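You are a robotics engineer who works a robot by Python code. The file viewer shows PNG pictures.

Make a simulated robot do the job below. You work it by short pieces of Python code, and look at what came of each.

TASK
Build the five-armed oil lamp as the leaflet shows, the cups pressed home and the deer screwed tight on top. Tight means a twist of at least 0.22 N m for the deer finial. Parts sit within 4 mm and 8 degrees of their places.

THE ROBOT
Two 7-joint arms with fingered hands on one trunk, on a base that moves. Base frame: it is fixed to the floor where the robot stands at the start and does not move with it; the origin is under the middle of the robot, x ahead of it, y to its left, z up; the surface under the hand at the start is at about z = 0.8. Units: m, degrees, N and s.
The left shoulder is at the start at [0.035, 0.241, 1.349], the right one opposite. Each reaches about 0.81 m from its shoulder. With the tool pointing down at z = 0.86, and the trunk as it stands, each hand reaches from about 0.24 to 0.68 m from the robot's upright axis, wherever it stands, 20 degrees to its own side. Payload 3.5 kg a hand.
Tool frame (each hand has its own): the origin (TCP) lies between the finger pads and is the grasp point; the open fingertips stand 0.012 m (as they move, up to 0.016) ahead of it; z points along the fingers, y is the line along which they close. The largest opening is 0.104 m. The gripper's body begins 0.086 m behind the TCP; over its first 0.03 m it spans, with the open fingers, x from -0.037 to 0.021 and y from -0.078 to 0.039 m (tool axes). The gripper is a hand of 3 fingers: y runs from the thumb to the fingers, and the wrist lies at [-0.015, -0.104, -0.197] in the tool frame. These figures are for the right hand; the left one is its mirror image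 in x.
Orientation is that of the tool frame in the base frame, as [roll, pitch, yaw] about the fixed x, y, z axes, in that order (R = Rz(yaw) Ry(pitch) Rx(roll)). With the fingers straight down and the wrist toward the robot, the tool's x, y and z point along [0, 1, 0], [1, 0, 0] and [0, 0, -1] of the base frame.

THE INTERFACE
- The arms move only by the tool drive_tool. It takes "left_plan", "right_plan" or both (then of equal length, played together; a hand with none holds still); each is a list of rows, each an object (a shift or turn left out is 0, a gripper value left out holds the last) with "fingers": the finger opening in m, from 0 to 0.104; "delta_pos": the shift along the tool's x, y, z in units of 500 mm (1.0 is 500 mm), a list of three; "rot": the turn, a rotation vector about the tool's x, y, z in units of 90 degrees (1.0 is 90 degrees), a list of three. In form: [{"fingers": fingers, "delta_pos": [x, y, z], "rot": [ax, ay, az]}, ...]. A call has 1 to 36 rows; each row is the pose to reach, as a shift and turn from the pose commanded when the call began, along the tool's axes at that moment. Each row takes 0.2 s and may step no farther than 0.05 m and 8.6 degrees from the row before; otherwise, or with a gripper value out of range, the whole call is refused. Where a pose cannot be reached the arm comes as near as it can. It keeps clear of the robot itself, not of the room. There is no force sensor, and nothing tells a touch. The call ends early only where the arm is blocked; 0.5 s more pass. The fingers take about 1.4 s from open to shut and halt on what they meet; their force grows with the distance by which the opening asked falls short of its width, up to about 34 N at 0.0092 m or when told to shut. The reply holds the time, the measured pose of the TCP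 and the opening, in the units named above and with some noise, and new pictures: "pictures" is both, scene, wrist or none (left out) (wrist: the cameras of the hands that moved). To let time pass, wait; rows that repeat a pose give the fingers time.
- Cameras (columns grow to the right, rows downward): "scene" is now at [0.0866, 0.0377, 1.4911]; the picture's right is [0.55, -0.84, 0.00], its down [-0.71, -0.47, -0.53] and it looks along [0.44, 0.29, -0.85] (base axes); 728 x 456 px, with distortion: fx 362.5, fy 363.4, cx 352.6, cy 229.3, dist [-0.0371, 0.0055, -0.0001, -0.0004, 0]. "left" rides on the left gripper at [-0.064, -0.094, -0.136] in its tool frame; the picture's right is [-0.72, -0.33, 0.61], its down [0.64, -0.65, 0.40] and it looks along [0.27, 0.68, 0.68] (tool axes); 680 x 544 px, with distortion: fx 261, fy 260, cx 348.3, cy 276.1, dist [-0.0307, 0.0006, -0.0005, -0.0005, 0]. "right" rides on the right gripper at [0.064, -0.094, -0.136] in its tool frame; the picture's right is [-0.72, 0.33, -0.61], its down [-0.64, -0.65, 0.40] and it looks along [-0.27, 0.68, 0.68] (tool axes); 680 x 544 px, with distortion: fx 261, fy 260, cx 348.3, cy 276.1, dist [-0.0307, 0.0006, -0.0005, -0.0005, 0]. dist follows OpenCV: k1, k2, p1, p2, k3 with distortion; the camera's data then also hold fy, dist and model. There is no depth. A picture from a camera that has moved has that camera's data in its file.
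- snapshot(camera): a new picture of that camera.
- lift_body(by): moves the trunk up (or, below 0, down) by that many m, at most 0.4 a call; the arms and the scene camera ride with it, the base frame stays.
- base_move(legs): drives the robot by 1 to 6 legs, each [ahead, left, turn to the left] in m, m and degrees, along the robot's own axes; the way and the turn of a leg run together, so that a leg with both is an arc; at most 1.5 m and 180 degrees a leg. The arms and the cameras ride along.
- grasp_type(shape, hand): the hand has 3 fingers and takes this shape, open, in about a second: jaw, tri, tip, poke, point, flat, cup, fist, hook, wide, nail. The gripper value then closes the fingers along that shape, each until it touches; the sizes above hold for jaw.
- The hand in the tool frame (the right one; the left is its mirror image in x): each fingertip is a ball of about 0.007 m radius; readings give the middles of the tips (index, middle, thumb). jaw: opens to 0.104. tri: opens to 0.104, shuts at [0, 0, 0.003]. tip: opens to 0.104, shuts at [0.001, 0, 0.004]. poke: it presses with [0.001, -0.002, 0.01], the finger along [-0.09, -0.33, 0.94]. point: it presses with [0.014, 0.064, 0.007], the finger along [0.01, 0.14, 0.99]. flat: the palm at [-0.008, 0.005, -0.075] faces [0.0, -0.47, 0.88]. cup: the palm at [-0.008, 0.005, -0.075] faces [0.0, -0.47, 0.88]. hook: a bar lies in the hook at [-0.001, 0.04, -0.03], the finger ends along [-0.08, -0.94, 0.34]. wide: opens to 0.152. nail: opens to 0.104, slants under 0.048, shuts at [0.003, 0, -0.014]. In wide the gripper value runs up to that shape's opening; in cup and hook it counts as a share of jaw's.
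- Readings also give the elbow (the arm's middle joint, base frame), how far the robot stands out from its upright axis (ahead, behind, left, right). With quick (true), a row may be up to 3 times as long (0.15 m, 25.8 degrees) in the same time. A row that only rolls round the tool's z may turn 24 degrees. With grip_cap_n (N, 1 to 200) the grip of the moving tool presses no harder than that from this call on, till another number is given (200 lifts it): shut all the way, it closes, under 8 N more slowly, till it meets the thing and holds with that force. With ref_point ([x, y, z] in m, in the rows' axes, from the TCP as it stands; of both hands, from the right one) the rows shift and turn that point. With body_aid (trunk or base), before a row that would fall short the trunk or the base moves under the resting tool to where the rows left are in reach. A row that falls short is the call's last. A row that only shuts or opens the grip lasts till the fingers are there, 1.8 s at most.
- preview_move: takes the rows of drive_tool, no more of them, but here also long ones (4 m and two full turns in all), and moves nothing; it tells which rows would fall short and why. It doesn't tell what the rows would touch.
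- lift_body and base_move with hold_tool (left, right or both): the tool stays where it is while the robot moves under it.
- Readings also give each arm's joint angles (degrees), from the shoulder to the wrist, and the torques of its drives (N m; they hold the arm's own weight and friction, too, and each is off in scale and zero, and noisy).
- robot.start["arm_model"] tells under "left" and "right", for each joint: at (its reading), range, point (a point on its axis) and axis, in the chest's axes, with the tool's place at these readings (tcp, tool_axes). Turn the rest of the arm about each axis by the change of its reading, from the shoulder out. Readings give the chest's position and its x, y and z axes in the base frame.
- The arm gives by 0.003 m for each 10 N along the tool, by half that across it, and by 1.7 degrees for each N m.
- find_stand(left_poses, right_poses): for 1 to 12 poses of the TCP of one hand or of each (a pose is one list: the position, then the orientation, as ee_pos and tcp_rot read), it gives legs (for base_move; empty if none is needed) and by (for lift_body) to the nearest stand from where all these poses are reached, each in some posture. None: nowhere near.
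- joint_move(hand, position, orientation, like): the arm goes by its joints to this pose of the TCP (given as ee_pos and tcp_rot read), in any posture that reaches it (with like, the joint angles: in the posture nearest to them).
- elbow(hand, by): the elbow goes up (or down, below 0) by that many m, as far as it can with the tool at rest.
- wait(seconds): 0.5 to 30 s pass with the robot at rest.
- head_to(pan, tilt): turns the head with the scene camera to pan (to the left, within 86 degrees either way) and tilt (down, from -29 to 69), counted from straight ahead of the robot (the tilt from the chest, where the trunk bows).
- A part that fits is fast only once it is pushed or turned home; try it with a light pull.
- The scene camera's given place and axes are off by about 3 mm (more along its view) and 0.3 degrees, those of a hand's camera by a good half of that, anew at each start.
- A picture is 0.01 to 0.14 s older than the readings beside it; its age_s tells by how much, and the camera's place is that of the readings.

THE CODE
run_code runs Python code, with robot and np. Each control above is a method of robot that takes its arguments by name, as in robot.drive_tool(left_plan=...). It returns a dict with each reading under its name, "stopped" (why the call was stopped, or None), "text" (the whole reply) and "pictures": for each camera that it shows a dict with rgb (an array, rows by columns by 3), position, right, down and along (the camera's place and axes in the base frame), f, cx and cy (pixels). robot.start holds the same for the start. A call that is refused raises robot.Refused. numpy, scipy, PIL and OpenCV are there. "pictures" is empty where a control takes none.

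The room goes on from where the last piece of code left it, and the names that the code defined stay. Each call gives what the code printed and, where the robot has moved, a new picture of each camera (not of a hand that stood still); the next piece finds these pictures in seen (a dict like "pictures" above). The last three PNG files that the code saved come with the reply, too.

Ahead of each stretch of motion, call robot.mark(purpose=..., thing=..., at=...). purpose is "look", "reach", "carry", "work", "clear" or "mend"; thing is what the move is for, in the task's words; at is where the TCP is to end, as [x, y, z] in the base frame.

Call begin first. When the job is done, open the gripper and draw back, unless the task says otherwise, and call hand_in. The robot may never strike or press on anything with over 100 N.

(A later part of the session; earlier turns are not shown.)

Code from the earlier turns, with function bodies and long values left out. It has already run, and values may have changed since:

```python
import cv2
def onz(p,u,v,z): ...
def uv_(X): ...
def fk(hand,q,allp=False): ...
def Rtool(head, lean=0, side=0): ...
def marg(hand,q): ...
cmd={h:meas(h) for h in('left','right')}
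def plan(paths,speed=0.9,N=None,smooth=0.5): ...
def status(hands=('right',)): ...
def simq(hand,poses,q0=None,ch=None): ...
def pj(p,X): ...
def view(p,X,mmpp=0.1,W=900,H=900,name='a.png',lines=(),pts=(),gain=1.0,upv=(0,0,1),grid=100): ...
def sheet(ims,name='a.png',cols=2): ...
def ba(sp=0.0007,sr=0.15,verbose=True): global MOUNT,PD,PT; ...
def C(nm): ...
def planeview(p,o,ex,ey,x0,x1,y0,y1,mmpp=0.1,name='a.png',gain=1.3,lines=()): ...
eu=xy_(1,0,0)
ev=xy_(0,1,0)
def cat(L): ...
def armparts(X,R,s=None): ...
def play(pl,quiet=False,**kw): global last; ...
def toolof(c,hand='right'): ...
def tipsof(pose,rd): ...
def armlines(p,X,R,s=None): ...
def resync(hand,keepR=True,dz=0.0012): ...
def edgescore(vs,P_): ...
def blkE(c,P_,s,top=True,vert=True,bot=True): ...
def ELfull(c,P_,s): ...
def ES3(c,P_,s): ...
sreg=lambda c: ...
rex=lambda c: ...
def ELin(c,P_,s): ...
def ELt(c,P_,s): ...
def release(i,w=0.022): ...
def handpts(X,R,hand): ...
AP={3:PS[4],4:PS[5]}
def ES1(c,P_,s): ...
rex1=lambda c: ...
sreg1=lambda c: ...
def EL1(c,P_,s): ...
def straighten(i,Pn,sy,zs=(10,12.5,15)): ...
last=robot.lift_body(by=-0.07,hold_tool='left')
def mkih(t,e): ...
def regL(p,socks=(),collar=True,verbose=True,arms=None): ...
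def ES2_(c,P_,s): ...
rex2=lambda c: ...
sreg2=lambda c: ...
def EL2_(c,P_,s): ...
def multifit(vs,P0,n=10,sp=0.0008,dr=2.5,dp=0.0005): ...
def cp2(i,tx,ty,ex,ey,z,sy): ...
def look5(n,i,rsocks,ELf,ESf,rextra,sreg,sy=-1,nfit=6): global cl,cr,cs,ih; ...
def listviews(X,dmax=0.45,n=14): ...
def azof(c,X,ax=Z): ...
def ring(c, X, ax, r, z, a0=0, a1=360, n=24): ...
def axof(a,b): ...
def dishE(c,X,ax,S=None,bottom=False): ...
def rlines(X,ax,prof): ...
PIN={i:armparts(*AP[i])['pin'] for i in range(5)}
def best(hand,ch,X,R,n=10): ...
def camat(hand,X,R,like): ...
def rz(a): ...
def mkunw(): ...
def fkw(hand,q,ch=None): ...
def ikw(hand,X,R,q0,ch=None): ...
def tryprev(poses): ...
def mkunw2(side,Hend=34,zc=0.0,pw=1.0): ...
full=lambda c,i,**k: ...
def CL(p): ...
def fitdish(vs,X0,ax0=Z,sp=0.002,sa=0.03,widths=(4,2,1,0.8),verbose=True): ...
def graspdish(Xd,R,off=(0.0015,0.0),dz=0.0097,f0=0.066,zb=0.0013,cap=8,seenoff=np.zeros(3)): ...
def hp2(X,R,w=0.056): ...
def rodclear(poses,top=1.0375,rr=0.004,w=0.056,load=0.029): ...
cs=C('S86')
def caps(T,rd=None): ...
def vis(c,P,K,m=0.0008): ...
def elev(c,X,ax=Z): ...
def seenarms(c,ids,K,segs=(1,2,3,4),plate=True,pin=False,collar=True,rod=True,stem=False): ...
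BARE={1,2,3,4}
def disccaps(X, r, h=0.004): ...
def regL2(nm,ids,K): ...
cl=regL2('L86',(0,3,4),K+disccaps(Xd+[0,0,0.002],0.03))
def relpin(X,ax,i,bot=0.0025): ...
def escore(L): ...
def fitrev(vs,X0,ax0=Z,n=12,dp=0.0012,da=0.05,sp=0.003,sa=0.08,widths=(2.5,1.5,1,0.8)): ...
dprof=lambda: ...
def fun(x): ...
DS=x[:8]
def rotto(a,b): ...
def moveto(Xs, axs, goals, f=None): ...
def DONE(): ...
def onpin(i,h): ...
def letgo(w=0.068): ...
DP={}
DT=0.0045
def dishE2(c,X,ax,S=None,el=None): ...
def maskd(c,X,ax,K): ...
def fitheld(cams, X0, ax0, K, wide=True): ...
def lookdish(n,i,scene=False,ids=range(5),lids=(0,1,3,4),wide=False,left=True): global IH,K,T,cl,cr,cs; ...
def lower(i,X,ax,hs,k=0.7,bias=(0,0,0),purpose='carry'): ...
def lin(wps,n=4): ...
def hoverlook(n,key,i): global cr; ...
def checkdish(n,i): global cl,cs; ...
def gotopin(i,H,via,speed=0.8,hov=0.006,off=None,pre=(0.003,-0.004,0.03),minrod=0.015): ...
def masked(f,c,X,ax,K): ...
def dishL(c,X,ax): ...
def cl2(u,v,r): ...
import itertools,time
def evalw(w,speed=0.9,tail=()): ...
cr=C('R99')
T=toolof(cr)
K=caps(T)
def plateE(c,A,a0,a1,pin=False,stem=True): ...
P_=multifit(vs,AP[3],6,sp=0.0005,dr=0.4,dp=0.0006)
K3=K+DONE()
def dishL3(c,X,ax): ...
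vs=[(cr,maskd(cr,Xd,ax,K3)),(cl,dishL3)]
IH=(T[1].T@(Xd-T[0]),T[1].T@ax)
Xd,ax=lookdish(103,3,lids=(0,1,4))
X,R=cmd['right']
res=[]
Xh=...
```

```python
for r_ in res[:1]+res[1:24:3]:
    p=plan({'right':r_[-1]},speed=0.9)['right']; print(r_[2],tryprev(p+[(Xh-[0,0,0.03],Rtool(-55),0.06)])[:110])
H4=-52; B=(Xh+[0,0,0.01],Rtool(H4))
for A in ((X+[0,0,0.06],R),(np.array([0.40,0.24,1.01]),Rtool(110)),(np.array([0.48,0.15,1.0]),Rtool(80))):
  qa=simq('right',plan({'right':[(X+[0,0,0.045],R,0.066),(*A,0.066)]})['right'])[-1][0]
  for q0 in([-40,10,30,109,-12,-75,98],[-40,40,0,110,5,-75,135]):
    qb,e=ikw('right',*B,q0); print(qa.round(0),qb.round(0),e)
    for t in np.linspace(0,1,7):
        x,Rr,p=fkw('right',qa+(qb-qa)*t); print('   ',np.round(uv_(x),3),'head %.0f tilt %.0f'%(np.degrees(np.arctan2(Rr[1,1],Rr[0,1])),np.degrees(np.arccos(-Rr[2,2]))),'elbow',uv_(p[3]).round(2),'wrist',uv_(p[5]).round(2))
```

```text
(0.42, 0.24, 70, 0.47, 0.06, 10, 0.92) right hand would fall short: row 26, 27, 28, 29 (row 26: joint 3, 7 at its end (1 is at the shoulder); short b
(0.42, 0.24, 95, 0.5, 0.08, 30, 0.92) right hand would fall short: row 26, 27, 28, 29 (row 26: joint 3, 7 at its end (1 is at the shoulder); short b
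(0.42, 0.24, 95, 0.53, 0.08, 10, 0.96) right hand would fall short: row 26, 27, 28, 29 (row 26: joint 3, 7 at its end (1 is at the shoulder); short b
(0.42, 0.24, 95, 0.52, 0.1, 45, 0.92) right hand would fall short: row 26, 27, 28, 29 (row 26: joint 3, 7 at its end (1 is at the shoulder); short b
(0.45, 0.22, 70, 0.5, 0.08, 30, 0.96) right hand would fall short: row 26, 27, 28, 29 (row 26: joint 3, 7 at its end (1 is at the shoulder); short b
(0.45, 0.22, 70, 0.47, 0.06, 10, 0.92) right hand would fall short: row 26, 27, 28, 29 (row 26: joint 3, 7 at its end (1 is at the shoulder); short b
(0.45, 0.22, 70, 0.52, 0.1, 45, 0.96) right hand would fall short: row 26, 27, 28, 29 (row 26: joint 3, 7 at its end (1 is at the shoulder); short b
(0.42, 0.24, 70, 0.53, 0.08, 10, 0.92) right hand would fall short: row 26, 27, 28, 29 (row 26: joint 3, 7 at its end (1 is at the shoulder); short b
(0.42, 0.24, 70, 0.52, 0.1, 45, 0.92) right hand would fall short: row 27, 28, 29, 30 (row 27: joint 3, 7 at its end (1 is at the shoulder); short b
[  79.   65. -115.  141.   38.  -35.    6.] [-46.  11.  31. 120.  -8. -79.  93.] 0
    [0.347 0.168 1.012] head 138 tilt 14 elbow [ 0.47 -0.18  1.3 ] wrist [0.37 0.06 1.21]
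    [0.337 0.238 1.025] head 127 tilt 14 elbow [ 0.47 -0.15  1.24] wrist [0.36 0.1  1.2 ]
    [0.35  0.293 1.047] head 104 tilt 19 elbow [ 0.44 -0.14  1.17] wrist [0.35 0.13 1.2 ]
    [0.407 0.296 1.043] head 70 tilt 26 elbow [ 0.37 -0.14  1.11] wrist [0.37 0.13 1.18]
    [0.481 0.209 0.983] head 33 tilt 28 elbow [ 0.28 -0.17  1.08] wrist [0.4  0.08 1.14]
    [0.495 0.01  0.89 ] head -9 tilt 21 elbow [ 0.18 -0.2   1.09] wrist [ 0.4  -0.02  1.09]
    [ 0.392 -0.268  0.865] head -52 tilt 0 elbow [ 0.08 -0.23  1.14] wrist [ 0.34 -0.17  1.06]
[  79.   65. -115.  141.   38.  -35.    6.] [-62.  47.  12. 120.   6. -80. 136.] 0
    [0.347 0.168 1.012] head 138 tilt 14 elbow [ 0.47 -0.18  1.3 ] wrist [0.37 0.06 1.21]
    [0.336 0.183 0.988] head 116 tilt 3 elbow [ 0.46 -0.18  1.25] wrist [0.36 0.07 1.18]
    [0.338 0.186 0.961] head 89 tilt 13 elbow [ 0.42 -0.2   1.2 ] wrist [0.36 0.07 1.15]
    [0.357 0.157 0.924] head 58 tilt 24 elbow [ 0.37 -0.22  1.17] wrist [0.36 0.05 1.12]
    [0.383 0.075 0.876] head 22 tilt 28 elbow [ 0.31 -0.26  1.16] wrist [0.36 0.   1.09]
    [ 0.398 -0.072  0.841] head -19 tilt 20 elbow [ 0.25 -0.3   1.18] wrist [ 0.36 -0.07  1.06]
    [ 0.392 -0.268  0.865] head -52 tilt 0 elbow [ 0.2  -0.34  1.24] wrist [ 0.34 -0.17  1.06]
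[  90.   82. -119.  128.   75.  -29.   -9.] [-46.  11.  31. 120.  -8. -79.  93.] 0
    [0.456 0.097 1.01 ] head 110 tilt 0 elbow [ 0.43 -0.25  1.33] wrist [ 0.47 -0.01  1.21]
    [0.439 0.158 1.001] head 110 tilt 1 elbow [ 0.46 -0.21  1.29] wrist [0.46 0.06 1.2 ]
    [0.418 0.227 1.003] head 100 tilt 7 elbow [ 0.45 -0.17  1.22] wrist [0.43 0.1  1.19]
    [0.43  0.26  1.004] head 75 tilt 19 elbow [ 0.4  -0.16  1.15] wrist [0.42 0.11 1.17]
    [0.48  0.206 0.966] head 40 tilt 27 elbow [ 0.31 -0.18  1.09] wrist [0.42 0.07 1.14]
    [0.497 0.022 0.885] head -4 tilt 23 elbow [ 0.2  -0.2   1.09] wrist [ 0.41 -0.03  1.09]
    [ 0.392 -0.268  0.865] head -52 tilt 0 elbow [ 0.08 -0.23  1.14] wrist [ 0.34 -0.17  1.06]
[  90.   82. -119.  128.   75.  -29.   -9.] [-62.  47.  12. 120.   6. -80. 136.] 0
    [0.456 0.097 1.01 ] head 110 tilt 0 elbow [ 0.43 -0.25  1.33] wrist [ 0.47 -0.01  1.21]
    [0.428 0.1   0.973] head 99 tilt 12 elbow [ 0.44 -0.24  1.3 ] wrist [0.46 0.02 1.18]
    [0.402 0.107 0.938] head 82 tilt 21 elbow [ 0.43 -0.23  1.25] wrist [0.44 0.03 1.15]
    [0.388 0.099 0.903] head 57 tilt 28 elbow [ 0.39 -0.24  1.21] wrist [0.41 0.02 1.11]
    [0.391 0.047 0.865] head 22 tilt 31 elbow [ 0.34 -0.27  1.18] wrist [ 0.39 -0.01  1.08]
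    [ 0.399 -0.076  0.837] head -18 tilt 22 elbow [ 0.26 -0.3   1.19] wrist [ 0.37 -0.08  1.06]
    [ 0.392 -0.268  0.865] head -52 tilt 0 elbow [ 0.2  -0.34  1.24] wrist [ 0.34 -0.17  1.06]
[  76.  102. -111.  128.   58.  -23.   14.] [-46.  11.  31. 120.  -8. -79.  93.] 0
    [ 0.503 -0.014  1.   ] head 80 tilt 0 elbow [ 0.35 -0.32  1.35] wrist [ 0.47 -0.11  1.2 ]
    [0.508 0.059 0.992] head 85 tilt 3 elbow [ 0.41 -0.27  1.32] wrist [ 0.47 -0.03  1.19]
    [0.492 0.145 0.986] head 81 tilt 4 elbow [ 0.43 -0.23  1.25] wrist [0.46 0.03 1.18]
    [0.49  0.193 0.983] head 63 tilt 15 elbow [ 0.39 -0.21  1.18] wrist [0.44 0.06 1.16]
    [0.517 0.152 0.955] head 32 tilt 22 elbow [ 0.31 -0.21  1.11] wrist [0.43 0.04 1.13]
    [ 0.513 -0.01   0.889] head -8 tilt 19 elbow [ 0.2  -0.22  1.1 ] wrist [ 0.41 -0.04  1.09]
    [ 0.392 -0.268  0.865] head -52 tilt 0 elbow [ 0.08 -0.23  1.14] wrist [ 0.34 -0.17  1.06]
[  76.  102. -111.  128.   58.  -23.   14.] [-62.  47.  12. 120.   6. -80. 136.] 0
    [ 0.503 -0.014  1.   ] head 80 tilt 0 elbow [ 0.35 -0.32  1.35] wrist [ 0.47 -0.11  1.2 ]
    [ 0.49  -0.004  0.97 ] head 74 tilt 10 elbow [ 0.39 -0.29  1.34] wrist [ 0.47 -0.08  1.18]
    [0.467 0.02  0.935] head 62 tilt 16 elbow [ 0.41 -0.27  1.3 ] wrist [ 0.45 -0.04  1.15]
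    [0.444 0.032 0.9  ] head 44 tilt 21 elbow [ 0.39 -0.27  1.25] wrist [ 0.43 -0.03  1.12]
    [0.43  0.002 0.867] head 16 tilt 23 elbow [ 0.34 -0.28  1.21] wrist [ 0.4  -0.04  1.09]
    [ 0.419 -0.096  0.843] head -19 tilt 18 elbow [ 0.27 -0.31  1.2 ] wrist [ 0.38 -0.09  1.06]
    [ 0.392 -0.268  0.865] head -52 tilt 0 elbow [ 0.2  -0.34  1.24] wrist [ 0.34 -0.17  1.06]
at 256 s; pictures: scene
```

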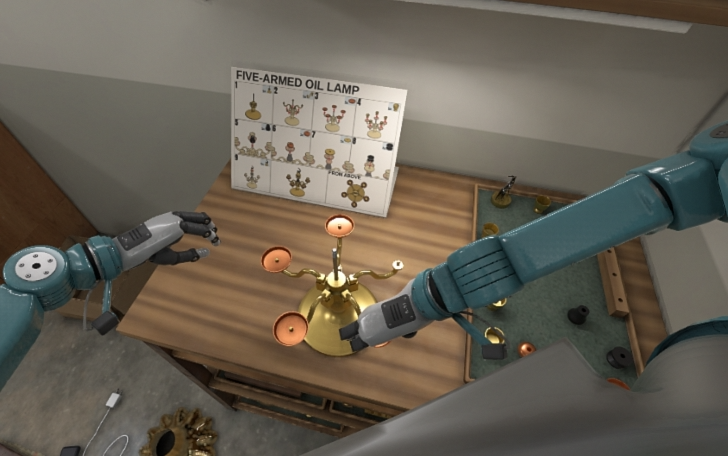

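```python
def swivel(q,X,R,dz,hand='right',ch=None):
    # follow the self-motion till the elbow is dz higher
    q=np.array(q,float); z0=fkw(hand,q,ch)[2][3][2]; out=[q]
    for k in range(200):
        x,r,pts,axs=fk(hand,q,True); J=np.r_[np.cross(axs,x-pts).T,0.2*axs.T]; n=np.linalg.svd(J)[2][-1]
        zs=[fkw(hand,q+s*n,ch)[2][3][2] for s in(1,-1)]; s=1 if (zs[0]-zs[1])*dz>0 else -1
        q2,e=ikw(hand,X,R,q+s*n*3,ch); z=fkw(hand,q2,ch)[2][3][2]
        if e>0 or (z-fkw(hand,q,ch)[2][3][2])*dz<1e-6: break
        q=q2
        if (z-z0)/dz>=1: break
    return q
X,R=cmd['right']; qn=ikw('right',X,R,last['right_joint angles'])[0]
for dz in(-0.1,-0.15,-0.2):
    q0=swivel(qn,X,R,dz); print(dz,q0.round(0),uv_(fkw('right',q0)[2][3]))
    for (x1,y1,h1),(x2,y2,h2),z2 in itertools.product(((0.42,0.24,80),(0.45,0.24,60)),((0.50,0.10,20),(0.53,0.10,0)),(0.93,)):
        w_=[(X+[0,0,0.045],R,0.066),(np.array([x1,y1,1.0]),Rtool(h1)),(np.array([x2,y2,z2]),Rtool(h2)),(Xh+[0.015,0.04,0.04],Rtool(H4+12)),(Xh,Rtool(H4),0.064)]
        p=plan({'right':w_},speed=0.9)['right']; qq=simq('right',p+[(Xh-[0,0,0.03],Rtool(H4),0)],q0); print('    ',(x1,y1,h1,x2,y2,h2),len(p),round(min(marg('right',q[0]) for q in qq)),max(q[1] for q in qq),qq[-1][0].round(0),uv_(qq[-1][2]).round(2),'max elbow z %.2f'%max(q[2][2] for q in qq))
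```

```text
-0.1 [ 10.  56. -47. 133.  46. -50. -30.] [ 0.3797 -0.2209  1.1679]
     (0.42, 0.24, 80, 0.5, 0.1, 20) 28 5 0 [-47.  19.  22. 111.  -7. -75. 106.] [ 0.11 -0.26  1.15] max elbow z 1.26
     (0.42, 0.24, 80, 0.53, 0.1, 0) 28 5 0 [-49.  23.  19. 111.  -6. -76. 110.] [ 0.12 -0.27  1.16] max elbow z 1.25
     (0.45, 0.24, 60, 0.5, 0.1, 20) 28 4 0 [-46.  16.  24. 111.  -9. -75. 102.] [ 0.1  -0.24  1.14] max elbow z 1.21
     (0.45, 0.24, 60, 0.53, 0.1, 0) 28 4 0 [-48.  19.  22. 111.  -7. -75. 106.] [ 0.11 -0.26  1.15] max elbow z 1.21
-0.15 [ -5.  42. -26. 133.  48. -64. -45.] [ 0.3124 -0.2141  1.1165]
     (0.42, 0.24, 80, 0.5, 0.1, 20) 28 5 0 [-27. -11.  49. 111. -18. -66.  66.] [ 0.08 -0.1   1.08] max elbow z 1.13
     (0.42, 0.24, 80, 0.53, 0.1, 0) 28 5 0 [-30.  -8.  45. 111. -17. -67.  70.] [ 0.08 -0.12  1.08] max elbow z 1.13
     (0.45, 0.24, 60, 0.5, 0.1, 20) 28 4 0 [-27. -10.  48. 111. -18. -66.  67.] [ 0.08 -0.1   1.08] max elbow z 1.13
     (0.45, 0.24, 60, 0.53, 0.1, 0) 28 4 0 [-30.  -8.  45. 111. -17. -68.  71.] [ 0.08 -0.12  1.08] max elbow z 1.13
-0.2 [-14.  20.  -9. 133.  45. -82. -63.] [ 0.2203 -0.1644  1.068 ]
     (0.42, 0.24, 80, 0.5, 0.1, 20) 28 2 0 [ -9. -21.  69. 111. -21. -59.  43.] [ 0.12 -0.01  1.06] max elbow z 1.07
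     (0.42, 0.24, 80, 0.53, 0.1, 0) 28 3 0 [-12. -20.  66. 111. -21. -60.  47.] [ 0.11 -0.03  1.06] max elbow z 1.07
     (0.45, 0.24, 60, 0.5, 0.1, 20) 28 2 0 [-10. -21.  69. 111. -21. -59.  44.] [ 0.12 -0.02  1.06] max elbow z 1.07
     (0.45, 0.24, 60, 0.53, 0.1, 0) 28 3 0 [-12. -20.  65. 111. -21. -60.  47.] [ 0.11 -0.03  1.06] max elbow z 1.07
at 256 s; pictures: none, as the robot has not moved
```

```python
letgo(0.066)
X,R=cmd['right']; play(plan({'right':[(X+[0.008,-0.006,0.05],R,0.066)]}),quiet=True)
THING='fifth copper dish'; robot.mark(purpose='reach',thing=THING,at=Xh.tolist())
last=robot.elbow(hand='right',by=-0.125); status(); resync('right')
w=[(np.array([0.42,0.24,1.0]),Rtool(80)),(np.array([0.50,0.10,0.94]),Rtool(20)),(Xh+[0.015,0.04,0.04],Rtool(H4+12)),(Xh,Rtool(H4),0.064)]
pl=plan({'right':w},speed=0.92); print(tryprev(pl['right']+[(Xh-[0,0,0.03],Rtool(H4),0.06)])); qq=simq('right',pl['right']); print(qq[-1][0].round(0),uv_(qq[-1][2]),rodclear(pl['right'],w=0.066))
for X_,R_,f in pl['right'][::3]: print(np.round(uv_(X_),3),'cam',np.round(uv_(X_+R_@[0.064,-0.094,-0.136]),2))
```

```text
width 0.0641
right pos [0.2827 0.2644 1.0017] meas-cmd mm [ 1.1 -1.2 -0.5] rot [-0.15 -0.01 -0.19] w 0.0643 q [8.4, 58.2, -37.2, 139.9, 53.3, -57.6, -29.3] tq [4.68, 5.71, 4.41, 3.4, 0.11, 0.7, -0.03] elbow [0.4366, -0.0893, 1.1797]
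t 260.5 chest [0.0029, 0.1391, 1.35] stopped None
right meas [0.2823 0.2658 1.0013] R-cmd [-0.16 -0.01  0.05]
every row is in reach
[-44.   8.  32. 118. -10. -77.  90.] [ 0.0763 -0.2127  1.1258] 0.06001912809896534
[0.357 0.157 1.002] cam [0.32 0.03 1.12]
[0.399 0.133 1.002] cam [0.33 0.02 1.12]
[0.447 0.106 1.001] cam [0.35 0.03 1.13]
[0.48  0.065 0.991] cam [0.37 0.03 1.13]
[0.492 0.004 0.967] cam [0.38 0.02 1.1 ]
[ 0.502 -0.057  0.944] cam [ 0.4  -0.    1.08]
[ 0.478 -0.121  0.926] cam [ 0.41 -0.03  1.06]
[ 0.445 -0.185  0.908] cam [ 0.42 -0.07  1.04]
[ 0.407 -0.249  0.877] cam [ 0.42 -0.14  1.01]
at 261 s; pictures: scene, right
```

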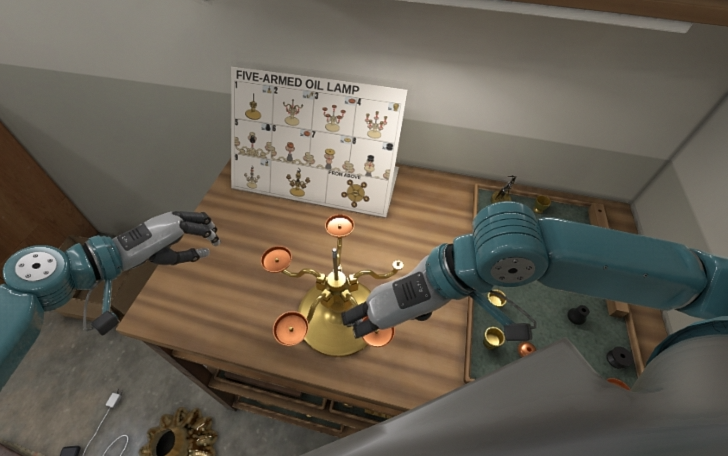

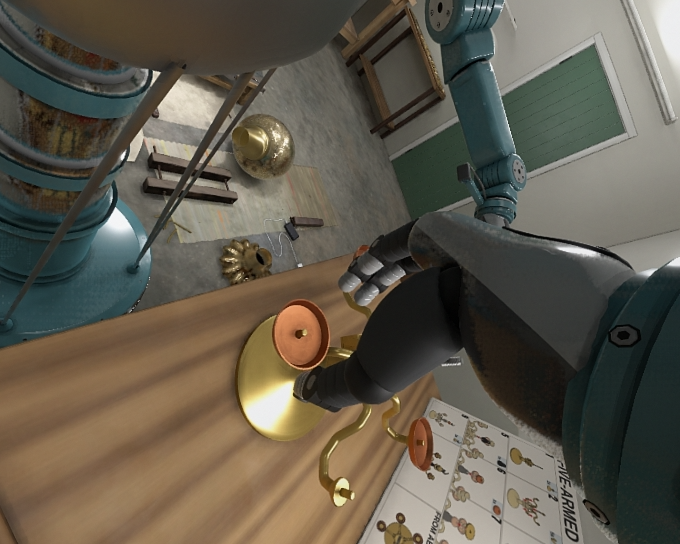

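```python
play(pl)
Xd=hoverlook(104,'d4',3); T=toolof(cr); print(uv_(Xd),[np.round(uv_(t),4) for t in tipsof(T,last)])
```

```text
right pos [ 0.4573 -0.127   0.8532] meas-cmd mm [-0.4 -1.  -1.6] rot [ 0.16  0.12 -0.1 ] w 0.0638 q [-47.1, 12.9, 28.8, 117.5, -7.3, -77.8, 96.8] tq [-4.21, 4.7, 4.43, 3.39, -0.41, 0.26, -0.11] elbow [0.1567, -0.1988, 1.1414]
t 266.3 chest [0.0029, 0.1391, 1.3502] stopped None
scores [34.9, 34.9, 34.8, 34.8, 34.8, 34.8, 34.7, 27.5] sd [0.08 0.27 0.38] [0.2 0.2]
[ 0.4592 -0.1263  0.8133] [ 1.5043 -0.2683  0.5213] (array([-0.1,  0.3, -1.2]), array([ 0.19, -0.04,  0.11]))
edge rms px 0.28 used ['180/207'] max prior dev 0.6
L104 [0.1 0.2 0.1] [-0.03  0.02 -0.06]
edge rms px 0.30 used ['210/230'] max prior dev 0.7
S104 [-1.  -0.9 -0.2] [-0.03  0.08  0.04]
scores [37.9, 37.0, 35.8, 35.7, 35.7, 35.7] sd [0.14 0.11 0.16] [0.4 0.4]
hole bottom - pin top mm [-0.73 -0.39 -0.02] up -11.02 axis diff deg [5.  0.7]
[ 0.3931 -0.2689  0.8133] [array([ 0.4104, -0.302 ,  0.8496]), array([ 0.3933, -0.3093,  0.8489]), array([ 0.3789, -0.2302,  0.8509])]
at 266 s; pictures: scene, right, a.png
```

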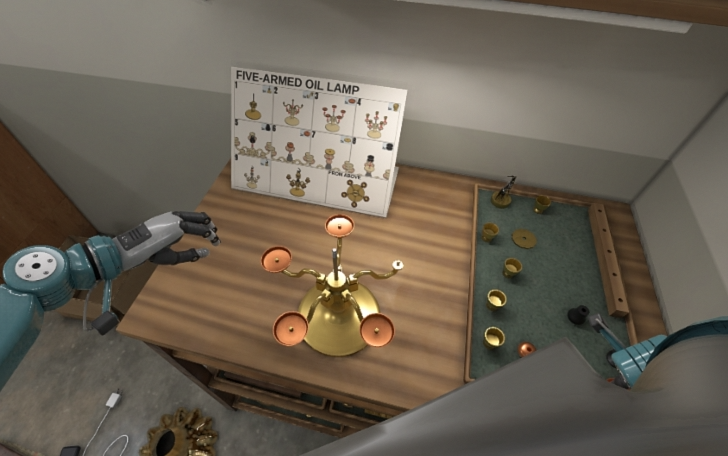

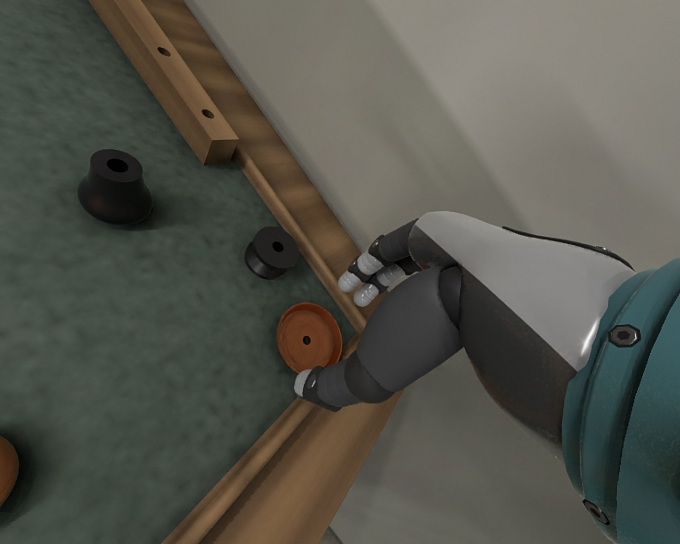

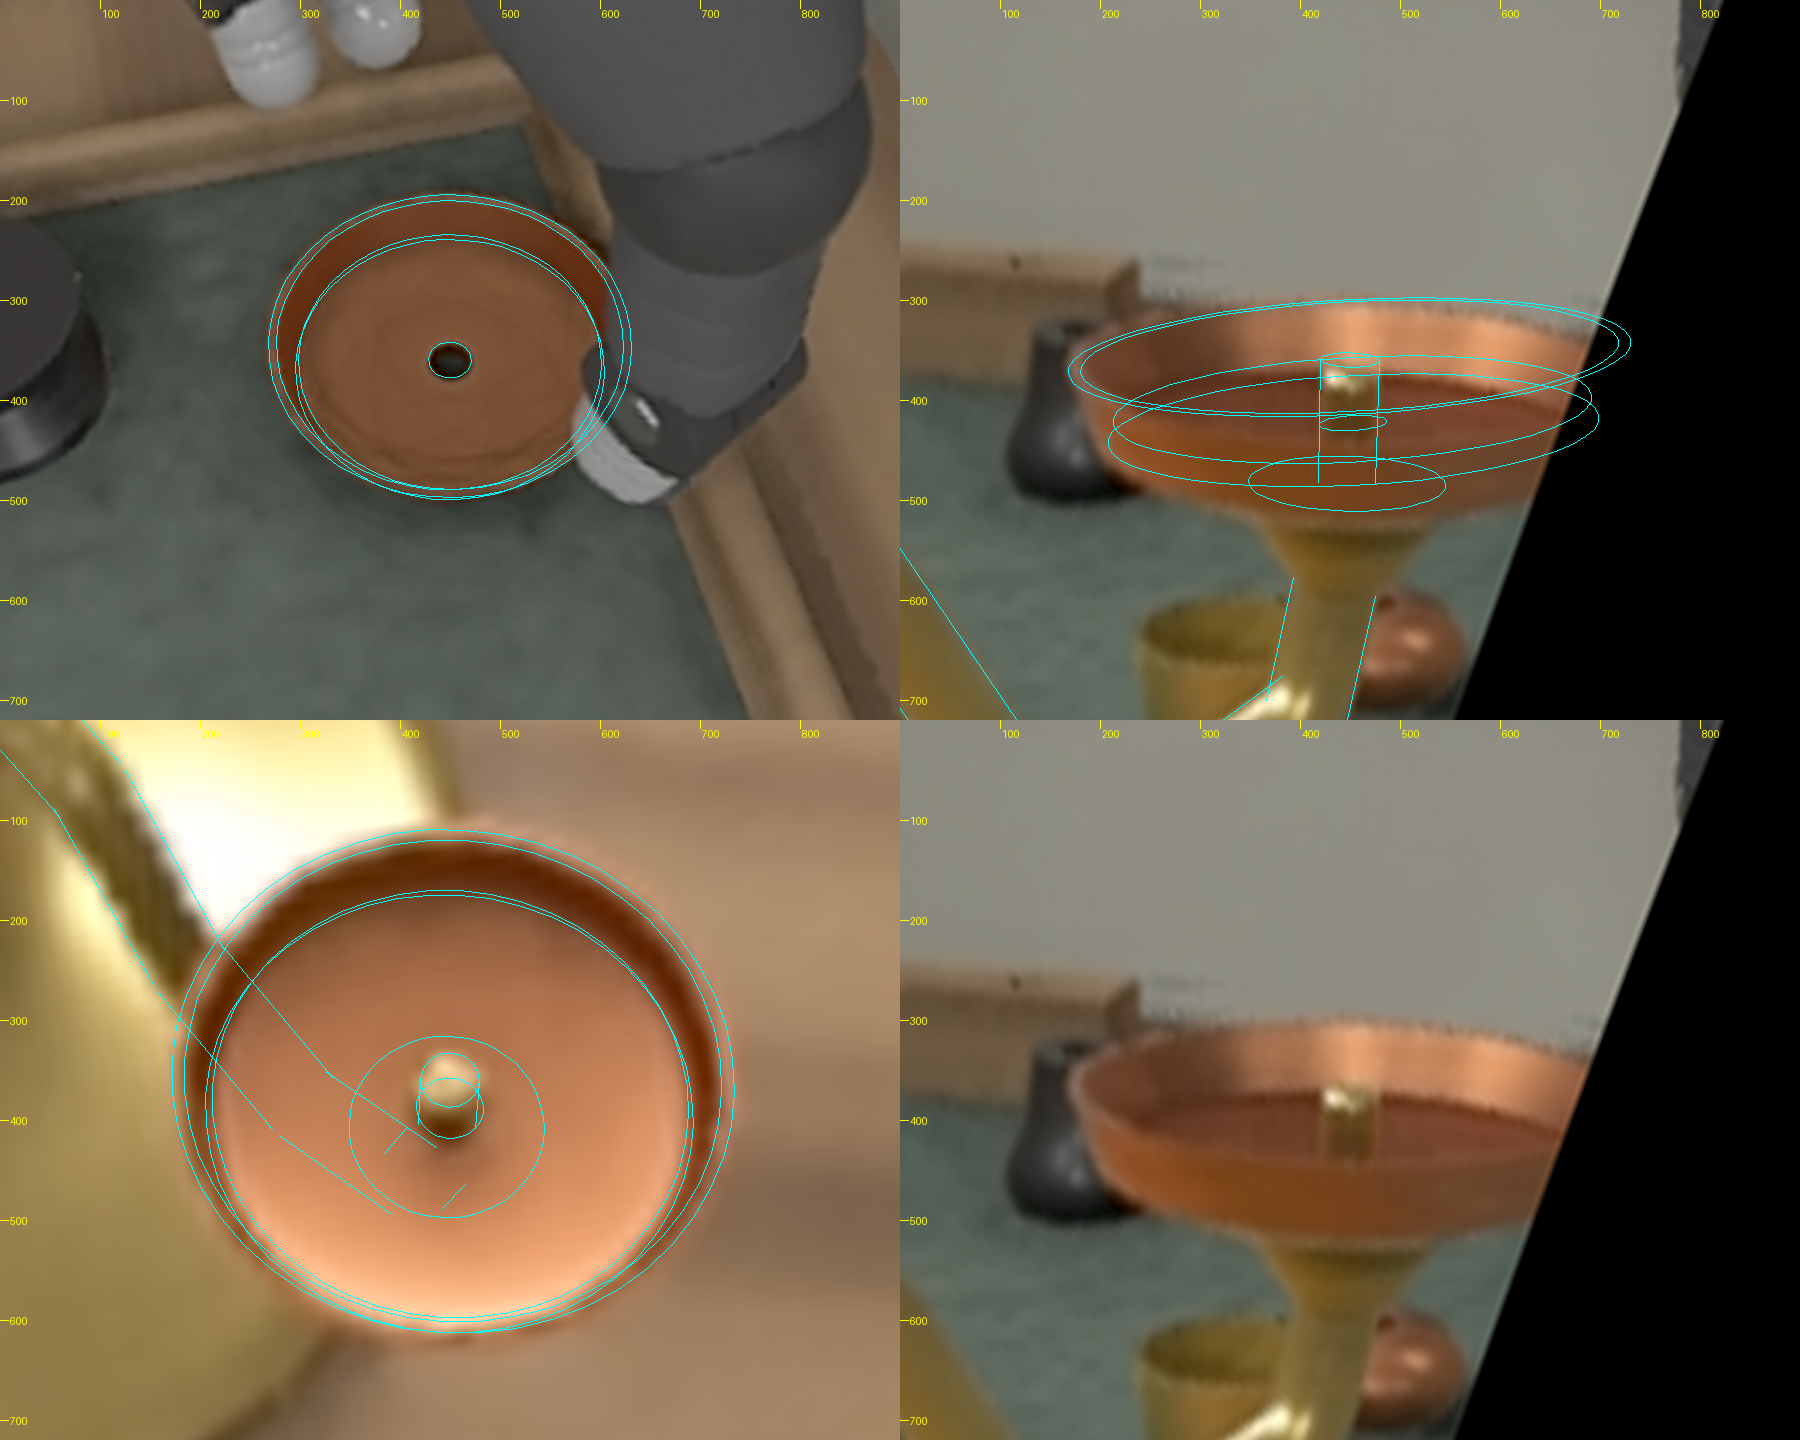

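```python
a=armparts(*AP[3]); X_=a['plate']+a['ax']*0.0046+[0,-0.0007,-0.0004]; X_,a_=fitrev([(c,maskd(c,X_,a['ax'],[(a['plate'],a['pin'],0.003)])) for c in(cl,cs)],X_,a['ax'],n=4,dp=0.0003,da=0.005,sa=0.02,widths=(1.5,1,0.8)); relpin(X_,a_,3,DT); DP[3]=(X_,a_)
graspdish(Xd,Rtool(H4),off=(0.0012,-0.0005),dz=0.010,f0=0.064,cap=6); assert 0.042<last['right_width']<0.056
IH=(np.array([-0.0025,-0.0005,0.008]),np.array([0,0,-1.0])); X=cmd['right'][0]
gotopin(2,48,[(X+[0.012,0.035,0.085],Rtool(H4+12)),((0.49,0.08,0.955),Rtool(8)),((0.445,0.24,1.005),Rtool(40))],pre=(0.003,-0.008,0.03))
Xd,ax=lookdish(105,2,wide=True,lids=(0,1,4))
```

```text
scores [36.3, 36.3, 36.1, 36.1] sd [0.13 0.11 0.13] [0.4 0.3]
hole bottom - pin top mm [-0.07 -0.29 -0.01] up -12.76 axis diff deg [0.6 0.2]
right pos [ 0.4598 -0.1249  0.8231] meas-cmd mm [-0.   0.2 -1.5] rot [ 0.28 -0.03  0.1 ] w 0.0485 q [-43.9, 12.4, 26.8, 110.8, -9.9, -73.5, 97.7] tq [-4.01, 4.41, 4.21, 3.34, -0.5, 0.21, -0.07] elbow [0.1627, -0.1865, 1.1264]
t 268.5 chest [0.0029, 0.1391, 1.3502] stopped None
[[0.0056, 0.0308, 0.0038], [-0.0105, 0.0308, 0.0033], [0.0002, -0.0327, 0.0027]] [-0.0722  0.2631 -0.1637]
19 rows; every row is in reach
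right fingertips at the last pose, as now bent (base frame): [[0.425, 0.337, 0.97], [0.438, 0.326, 0.97], [0.388, 0.286, 0.971]]
rod clear 0.082 end [  7.  37. -27. 128.   9. -84.  48.] [ 0.3408 -0.1677  1.1042]
right pos [0.4099 0.3097 0.9729] meas-cmd mm [-0.2 -0.4 -3.5] rot [-0.28 -0.16 -0.3 ] w 0.0318 q [5.9, 35.9, -26.3, 127.9, 8.3, -84.7, 46.4] tq [5.13, 4.88, 4.38, 4.02, -0.38, 0.74, -0.03] elbow [0.3691, -0.0468, 1.1]
t 272.8 chest [0.003, 0.1392, 1.3504] stopped None
[[0.006, 0.0221, 0.0039], [-0.0111, 0.022, 0.0038], [-0.0001, -0.0237, 0.0031]]
edge rms px 0.26 used ['177/223'] max prior dev 1.3
R105 [-1.4  0.   1.6] [ 0.06 -0.13 -0.16]
seen-cmd (array([ 0.5,  1.3, -4.2]), array([-0.23, -0.09, -0.17]))
edge rms px 0.24 used ['152/170'] max prior dev 0.5
L105 [0.3 0.  0.2] [-0.04 -0.01  0.01]
edge rms px 0.31 used ['180/209'] max prior dev 0.7
S105 [-1.  -0.7  0.9] [ 0.    0.06 -0.08]
scores [10.0, 10.0, 9.2, 9.2, 8.9, 8.1]
hole bottom - pin top mm [-0.11 -8.54 -0.21] up -0.13 axis diff deg [-14.8  -9.9]
in hand [-7.1 -8.1 12.9] [  2.3 -17.7]
at 273 s; pictures: scene, right, a.png
```

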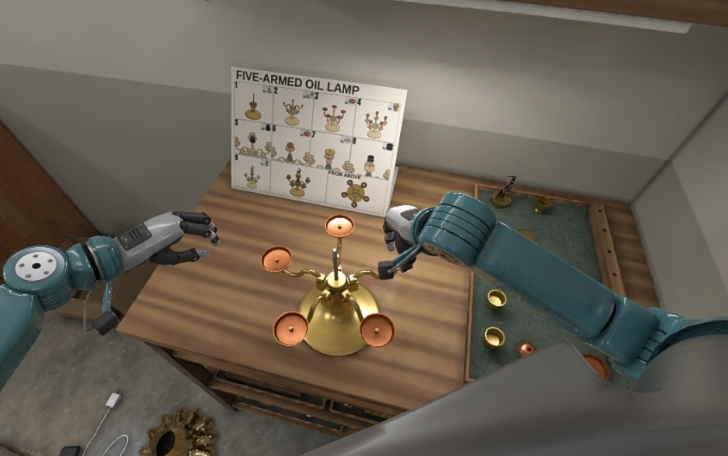

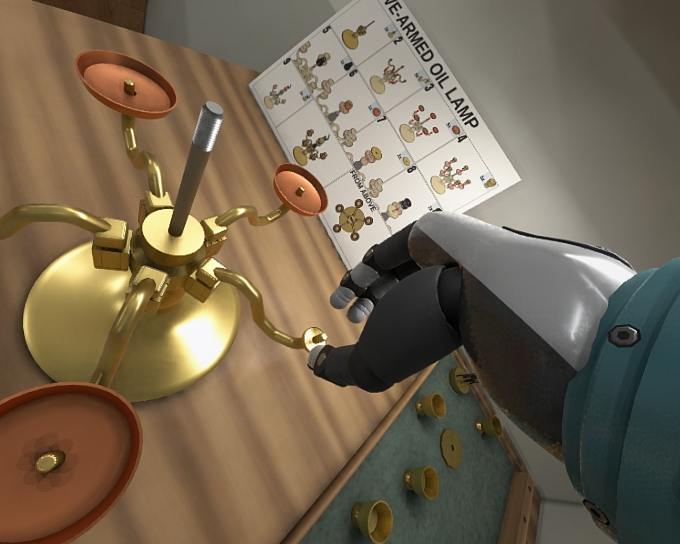

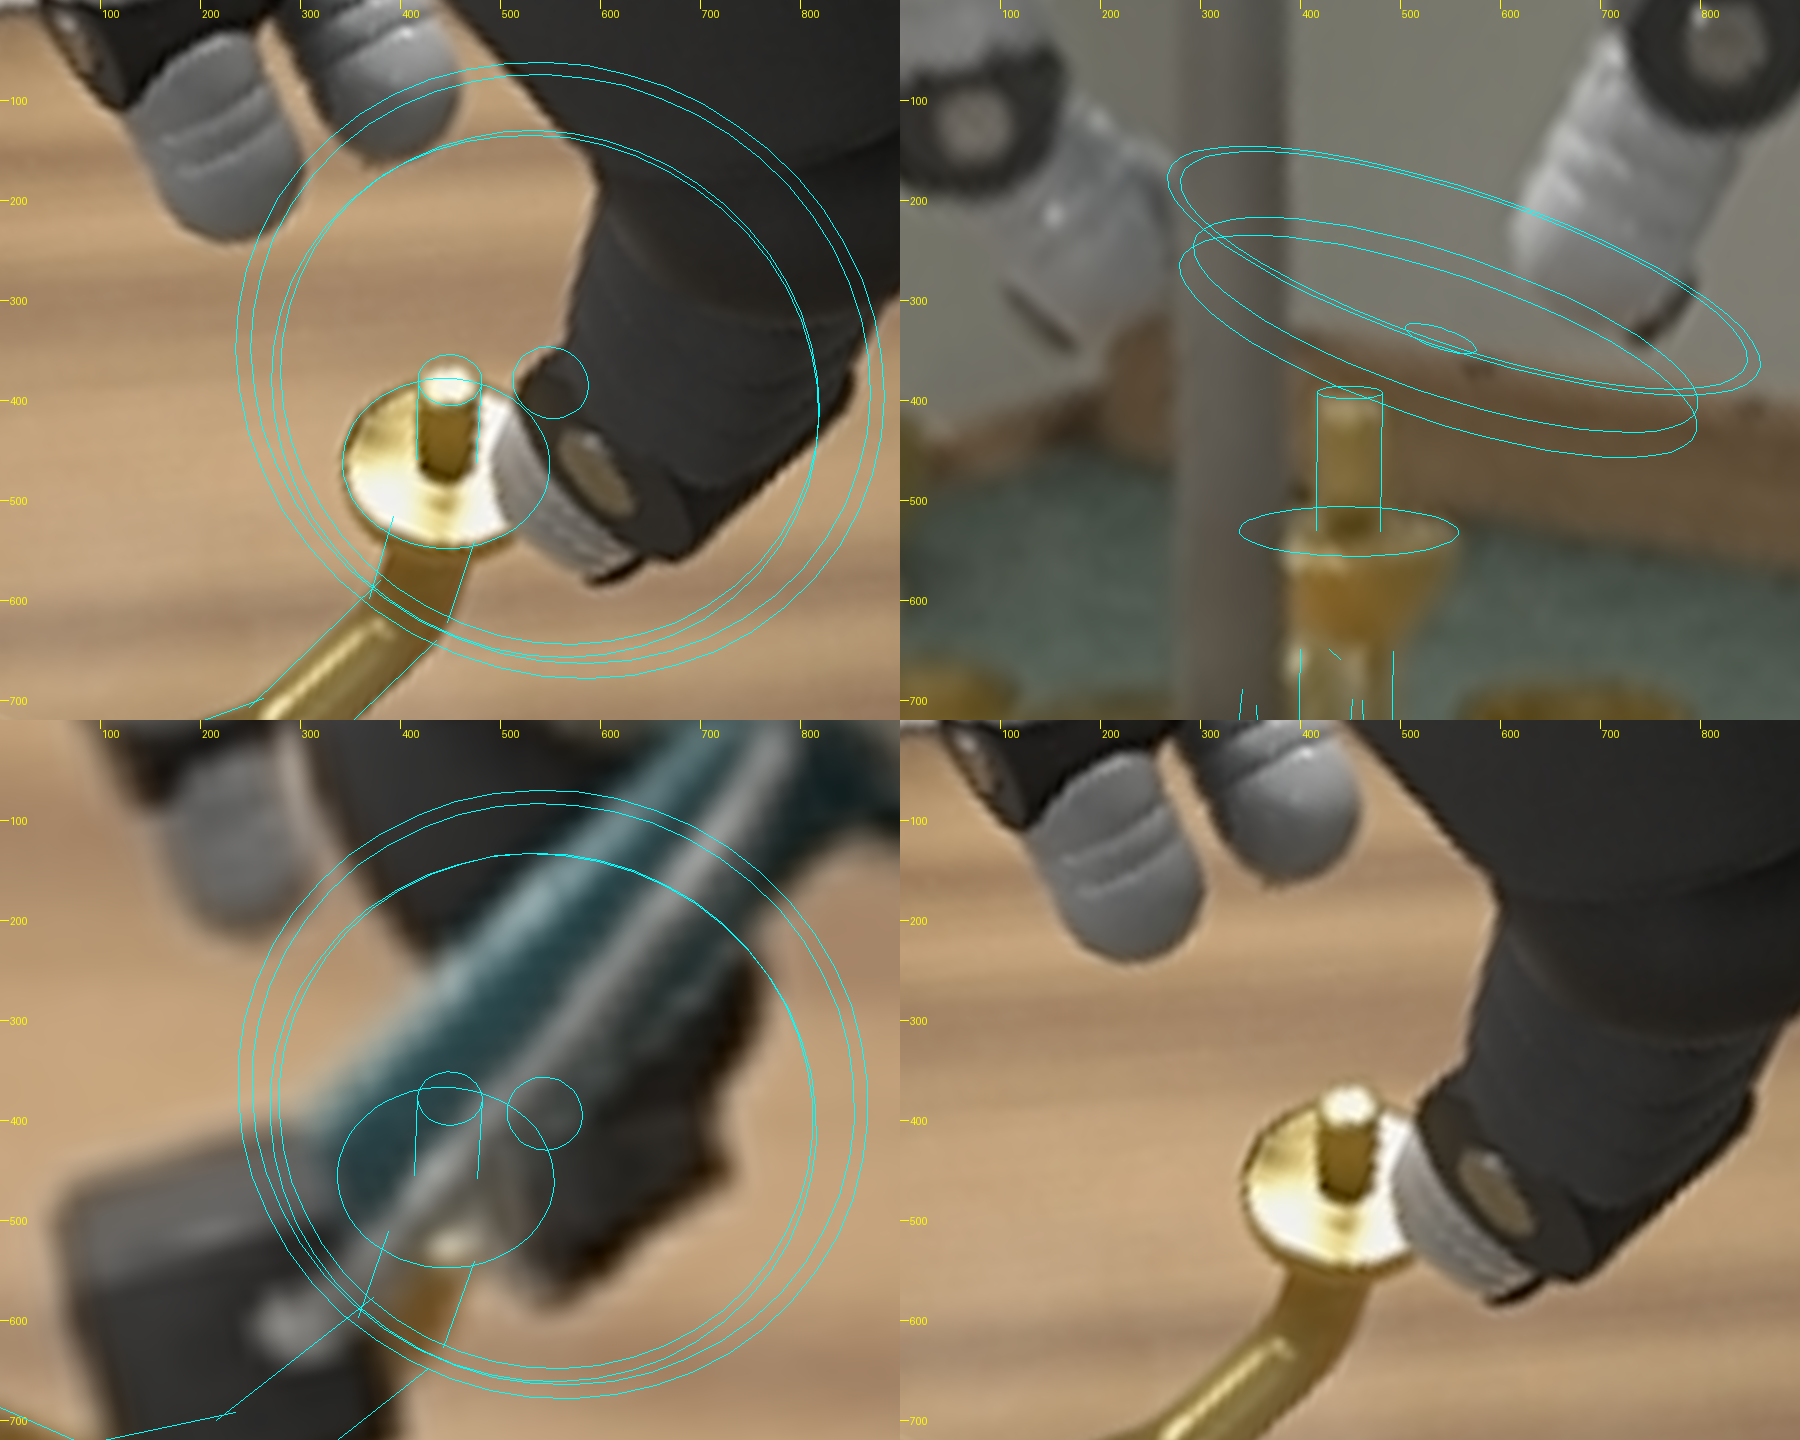

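```python
cs=C('S105'); P_=onz(cs,595,365,0.815) if True else None; print(P_,uv_(P_))
sheet([view(cs,P_,0.25,1000,800,None,gain=1.7)['im'],view(C('S104'),P_,0.25,1000,800,None,gain=1.7)['im'],view(cl,P_,0.3,1000,800,None,gain=1.5)['im'],planeview(cs,np.array([0,0,0.82]),eu,ev,0.34,0.59,-0.35,-0.15,mmpp=0.25,name=None,gain=1.6)],'a.png',2)
```

```text
Traceback (most recent call last):
  File "code214", line 1, in <module>
    cs=C('S105'); P_=onz(cs,595,365,0.815) if True else None; print(P_,uv_(P_))
                     ~~~^^^^^^^^^^^^^^^^^^
  File "code2", line 11, in onz
    o,d=ray(p,u,v); return o+d*(z-o[2])/d[2]
        ~~~^^^^^^^
  File "code2", line 8, in ray
    n=cv2.undistortPoints(np.array([[[u,v]]],float),K(p),np.array(p['dist'],float))[0,0]
                                                    ~^^^
TypeError: 'list' object is not callable
at 273 s; pictures: none, as the robot has not moved
```

```python
def ray(p,u,v):
    Km=np.array([[p['f'],0,p['cx']],[0,p.get('fy',p['f']),p['cy']],[0,0,1.0]])
    n=cv2.undistortPoints(np.array([[[u,v]]],float),Km,np.array(p['dist'],float))[0,0]
    d=p['along']+n[0]*p['right']+n[1]*p['down']; return np.array(p['position']),d/np.linalg.norm(d)
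cs=C('S105'); P_=onz(cs,595,365,0.815); print(P_,uv_(P_),pj(cs,P_))
sheet([view(cs,P_,0.25,1000,800,None,gain=1.7)['im'],view(C('S104'),P_,0.25,1000,800,None,gain=1.7)['im'],view(cl,P_,0.3,1000,800,None,gain=1.5)['im'],planeview(cs,np.array([0,0,0.82]),eu,ev,0.34,0.59,-0.35,-0.15,mmpp=0.25,name=None,gain=1.6)],'a.png',2)
```

```text
[ 0.4945 -0.0829  0.815 ] [ 0.4406 -0.2394  0.815 ] [595. 365.]
at 273 s; pictures: a.png
```

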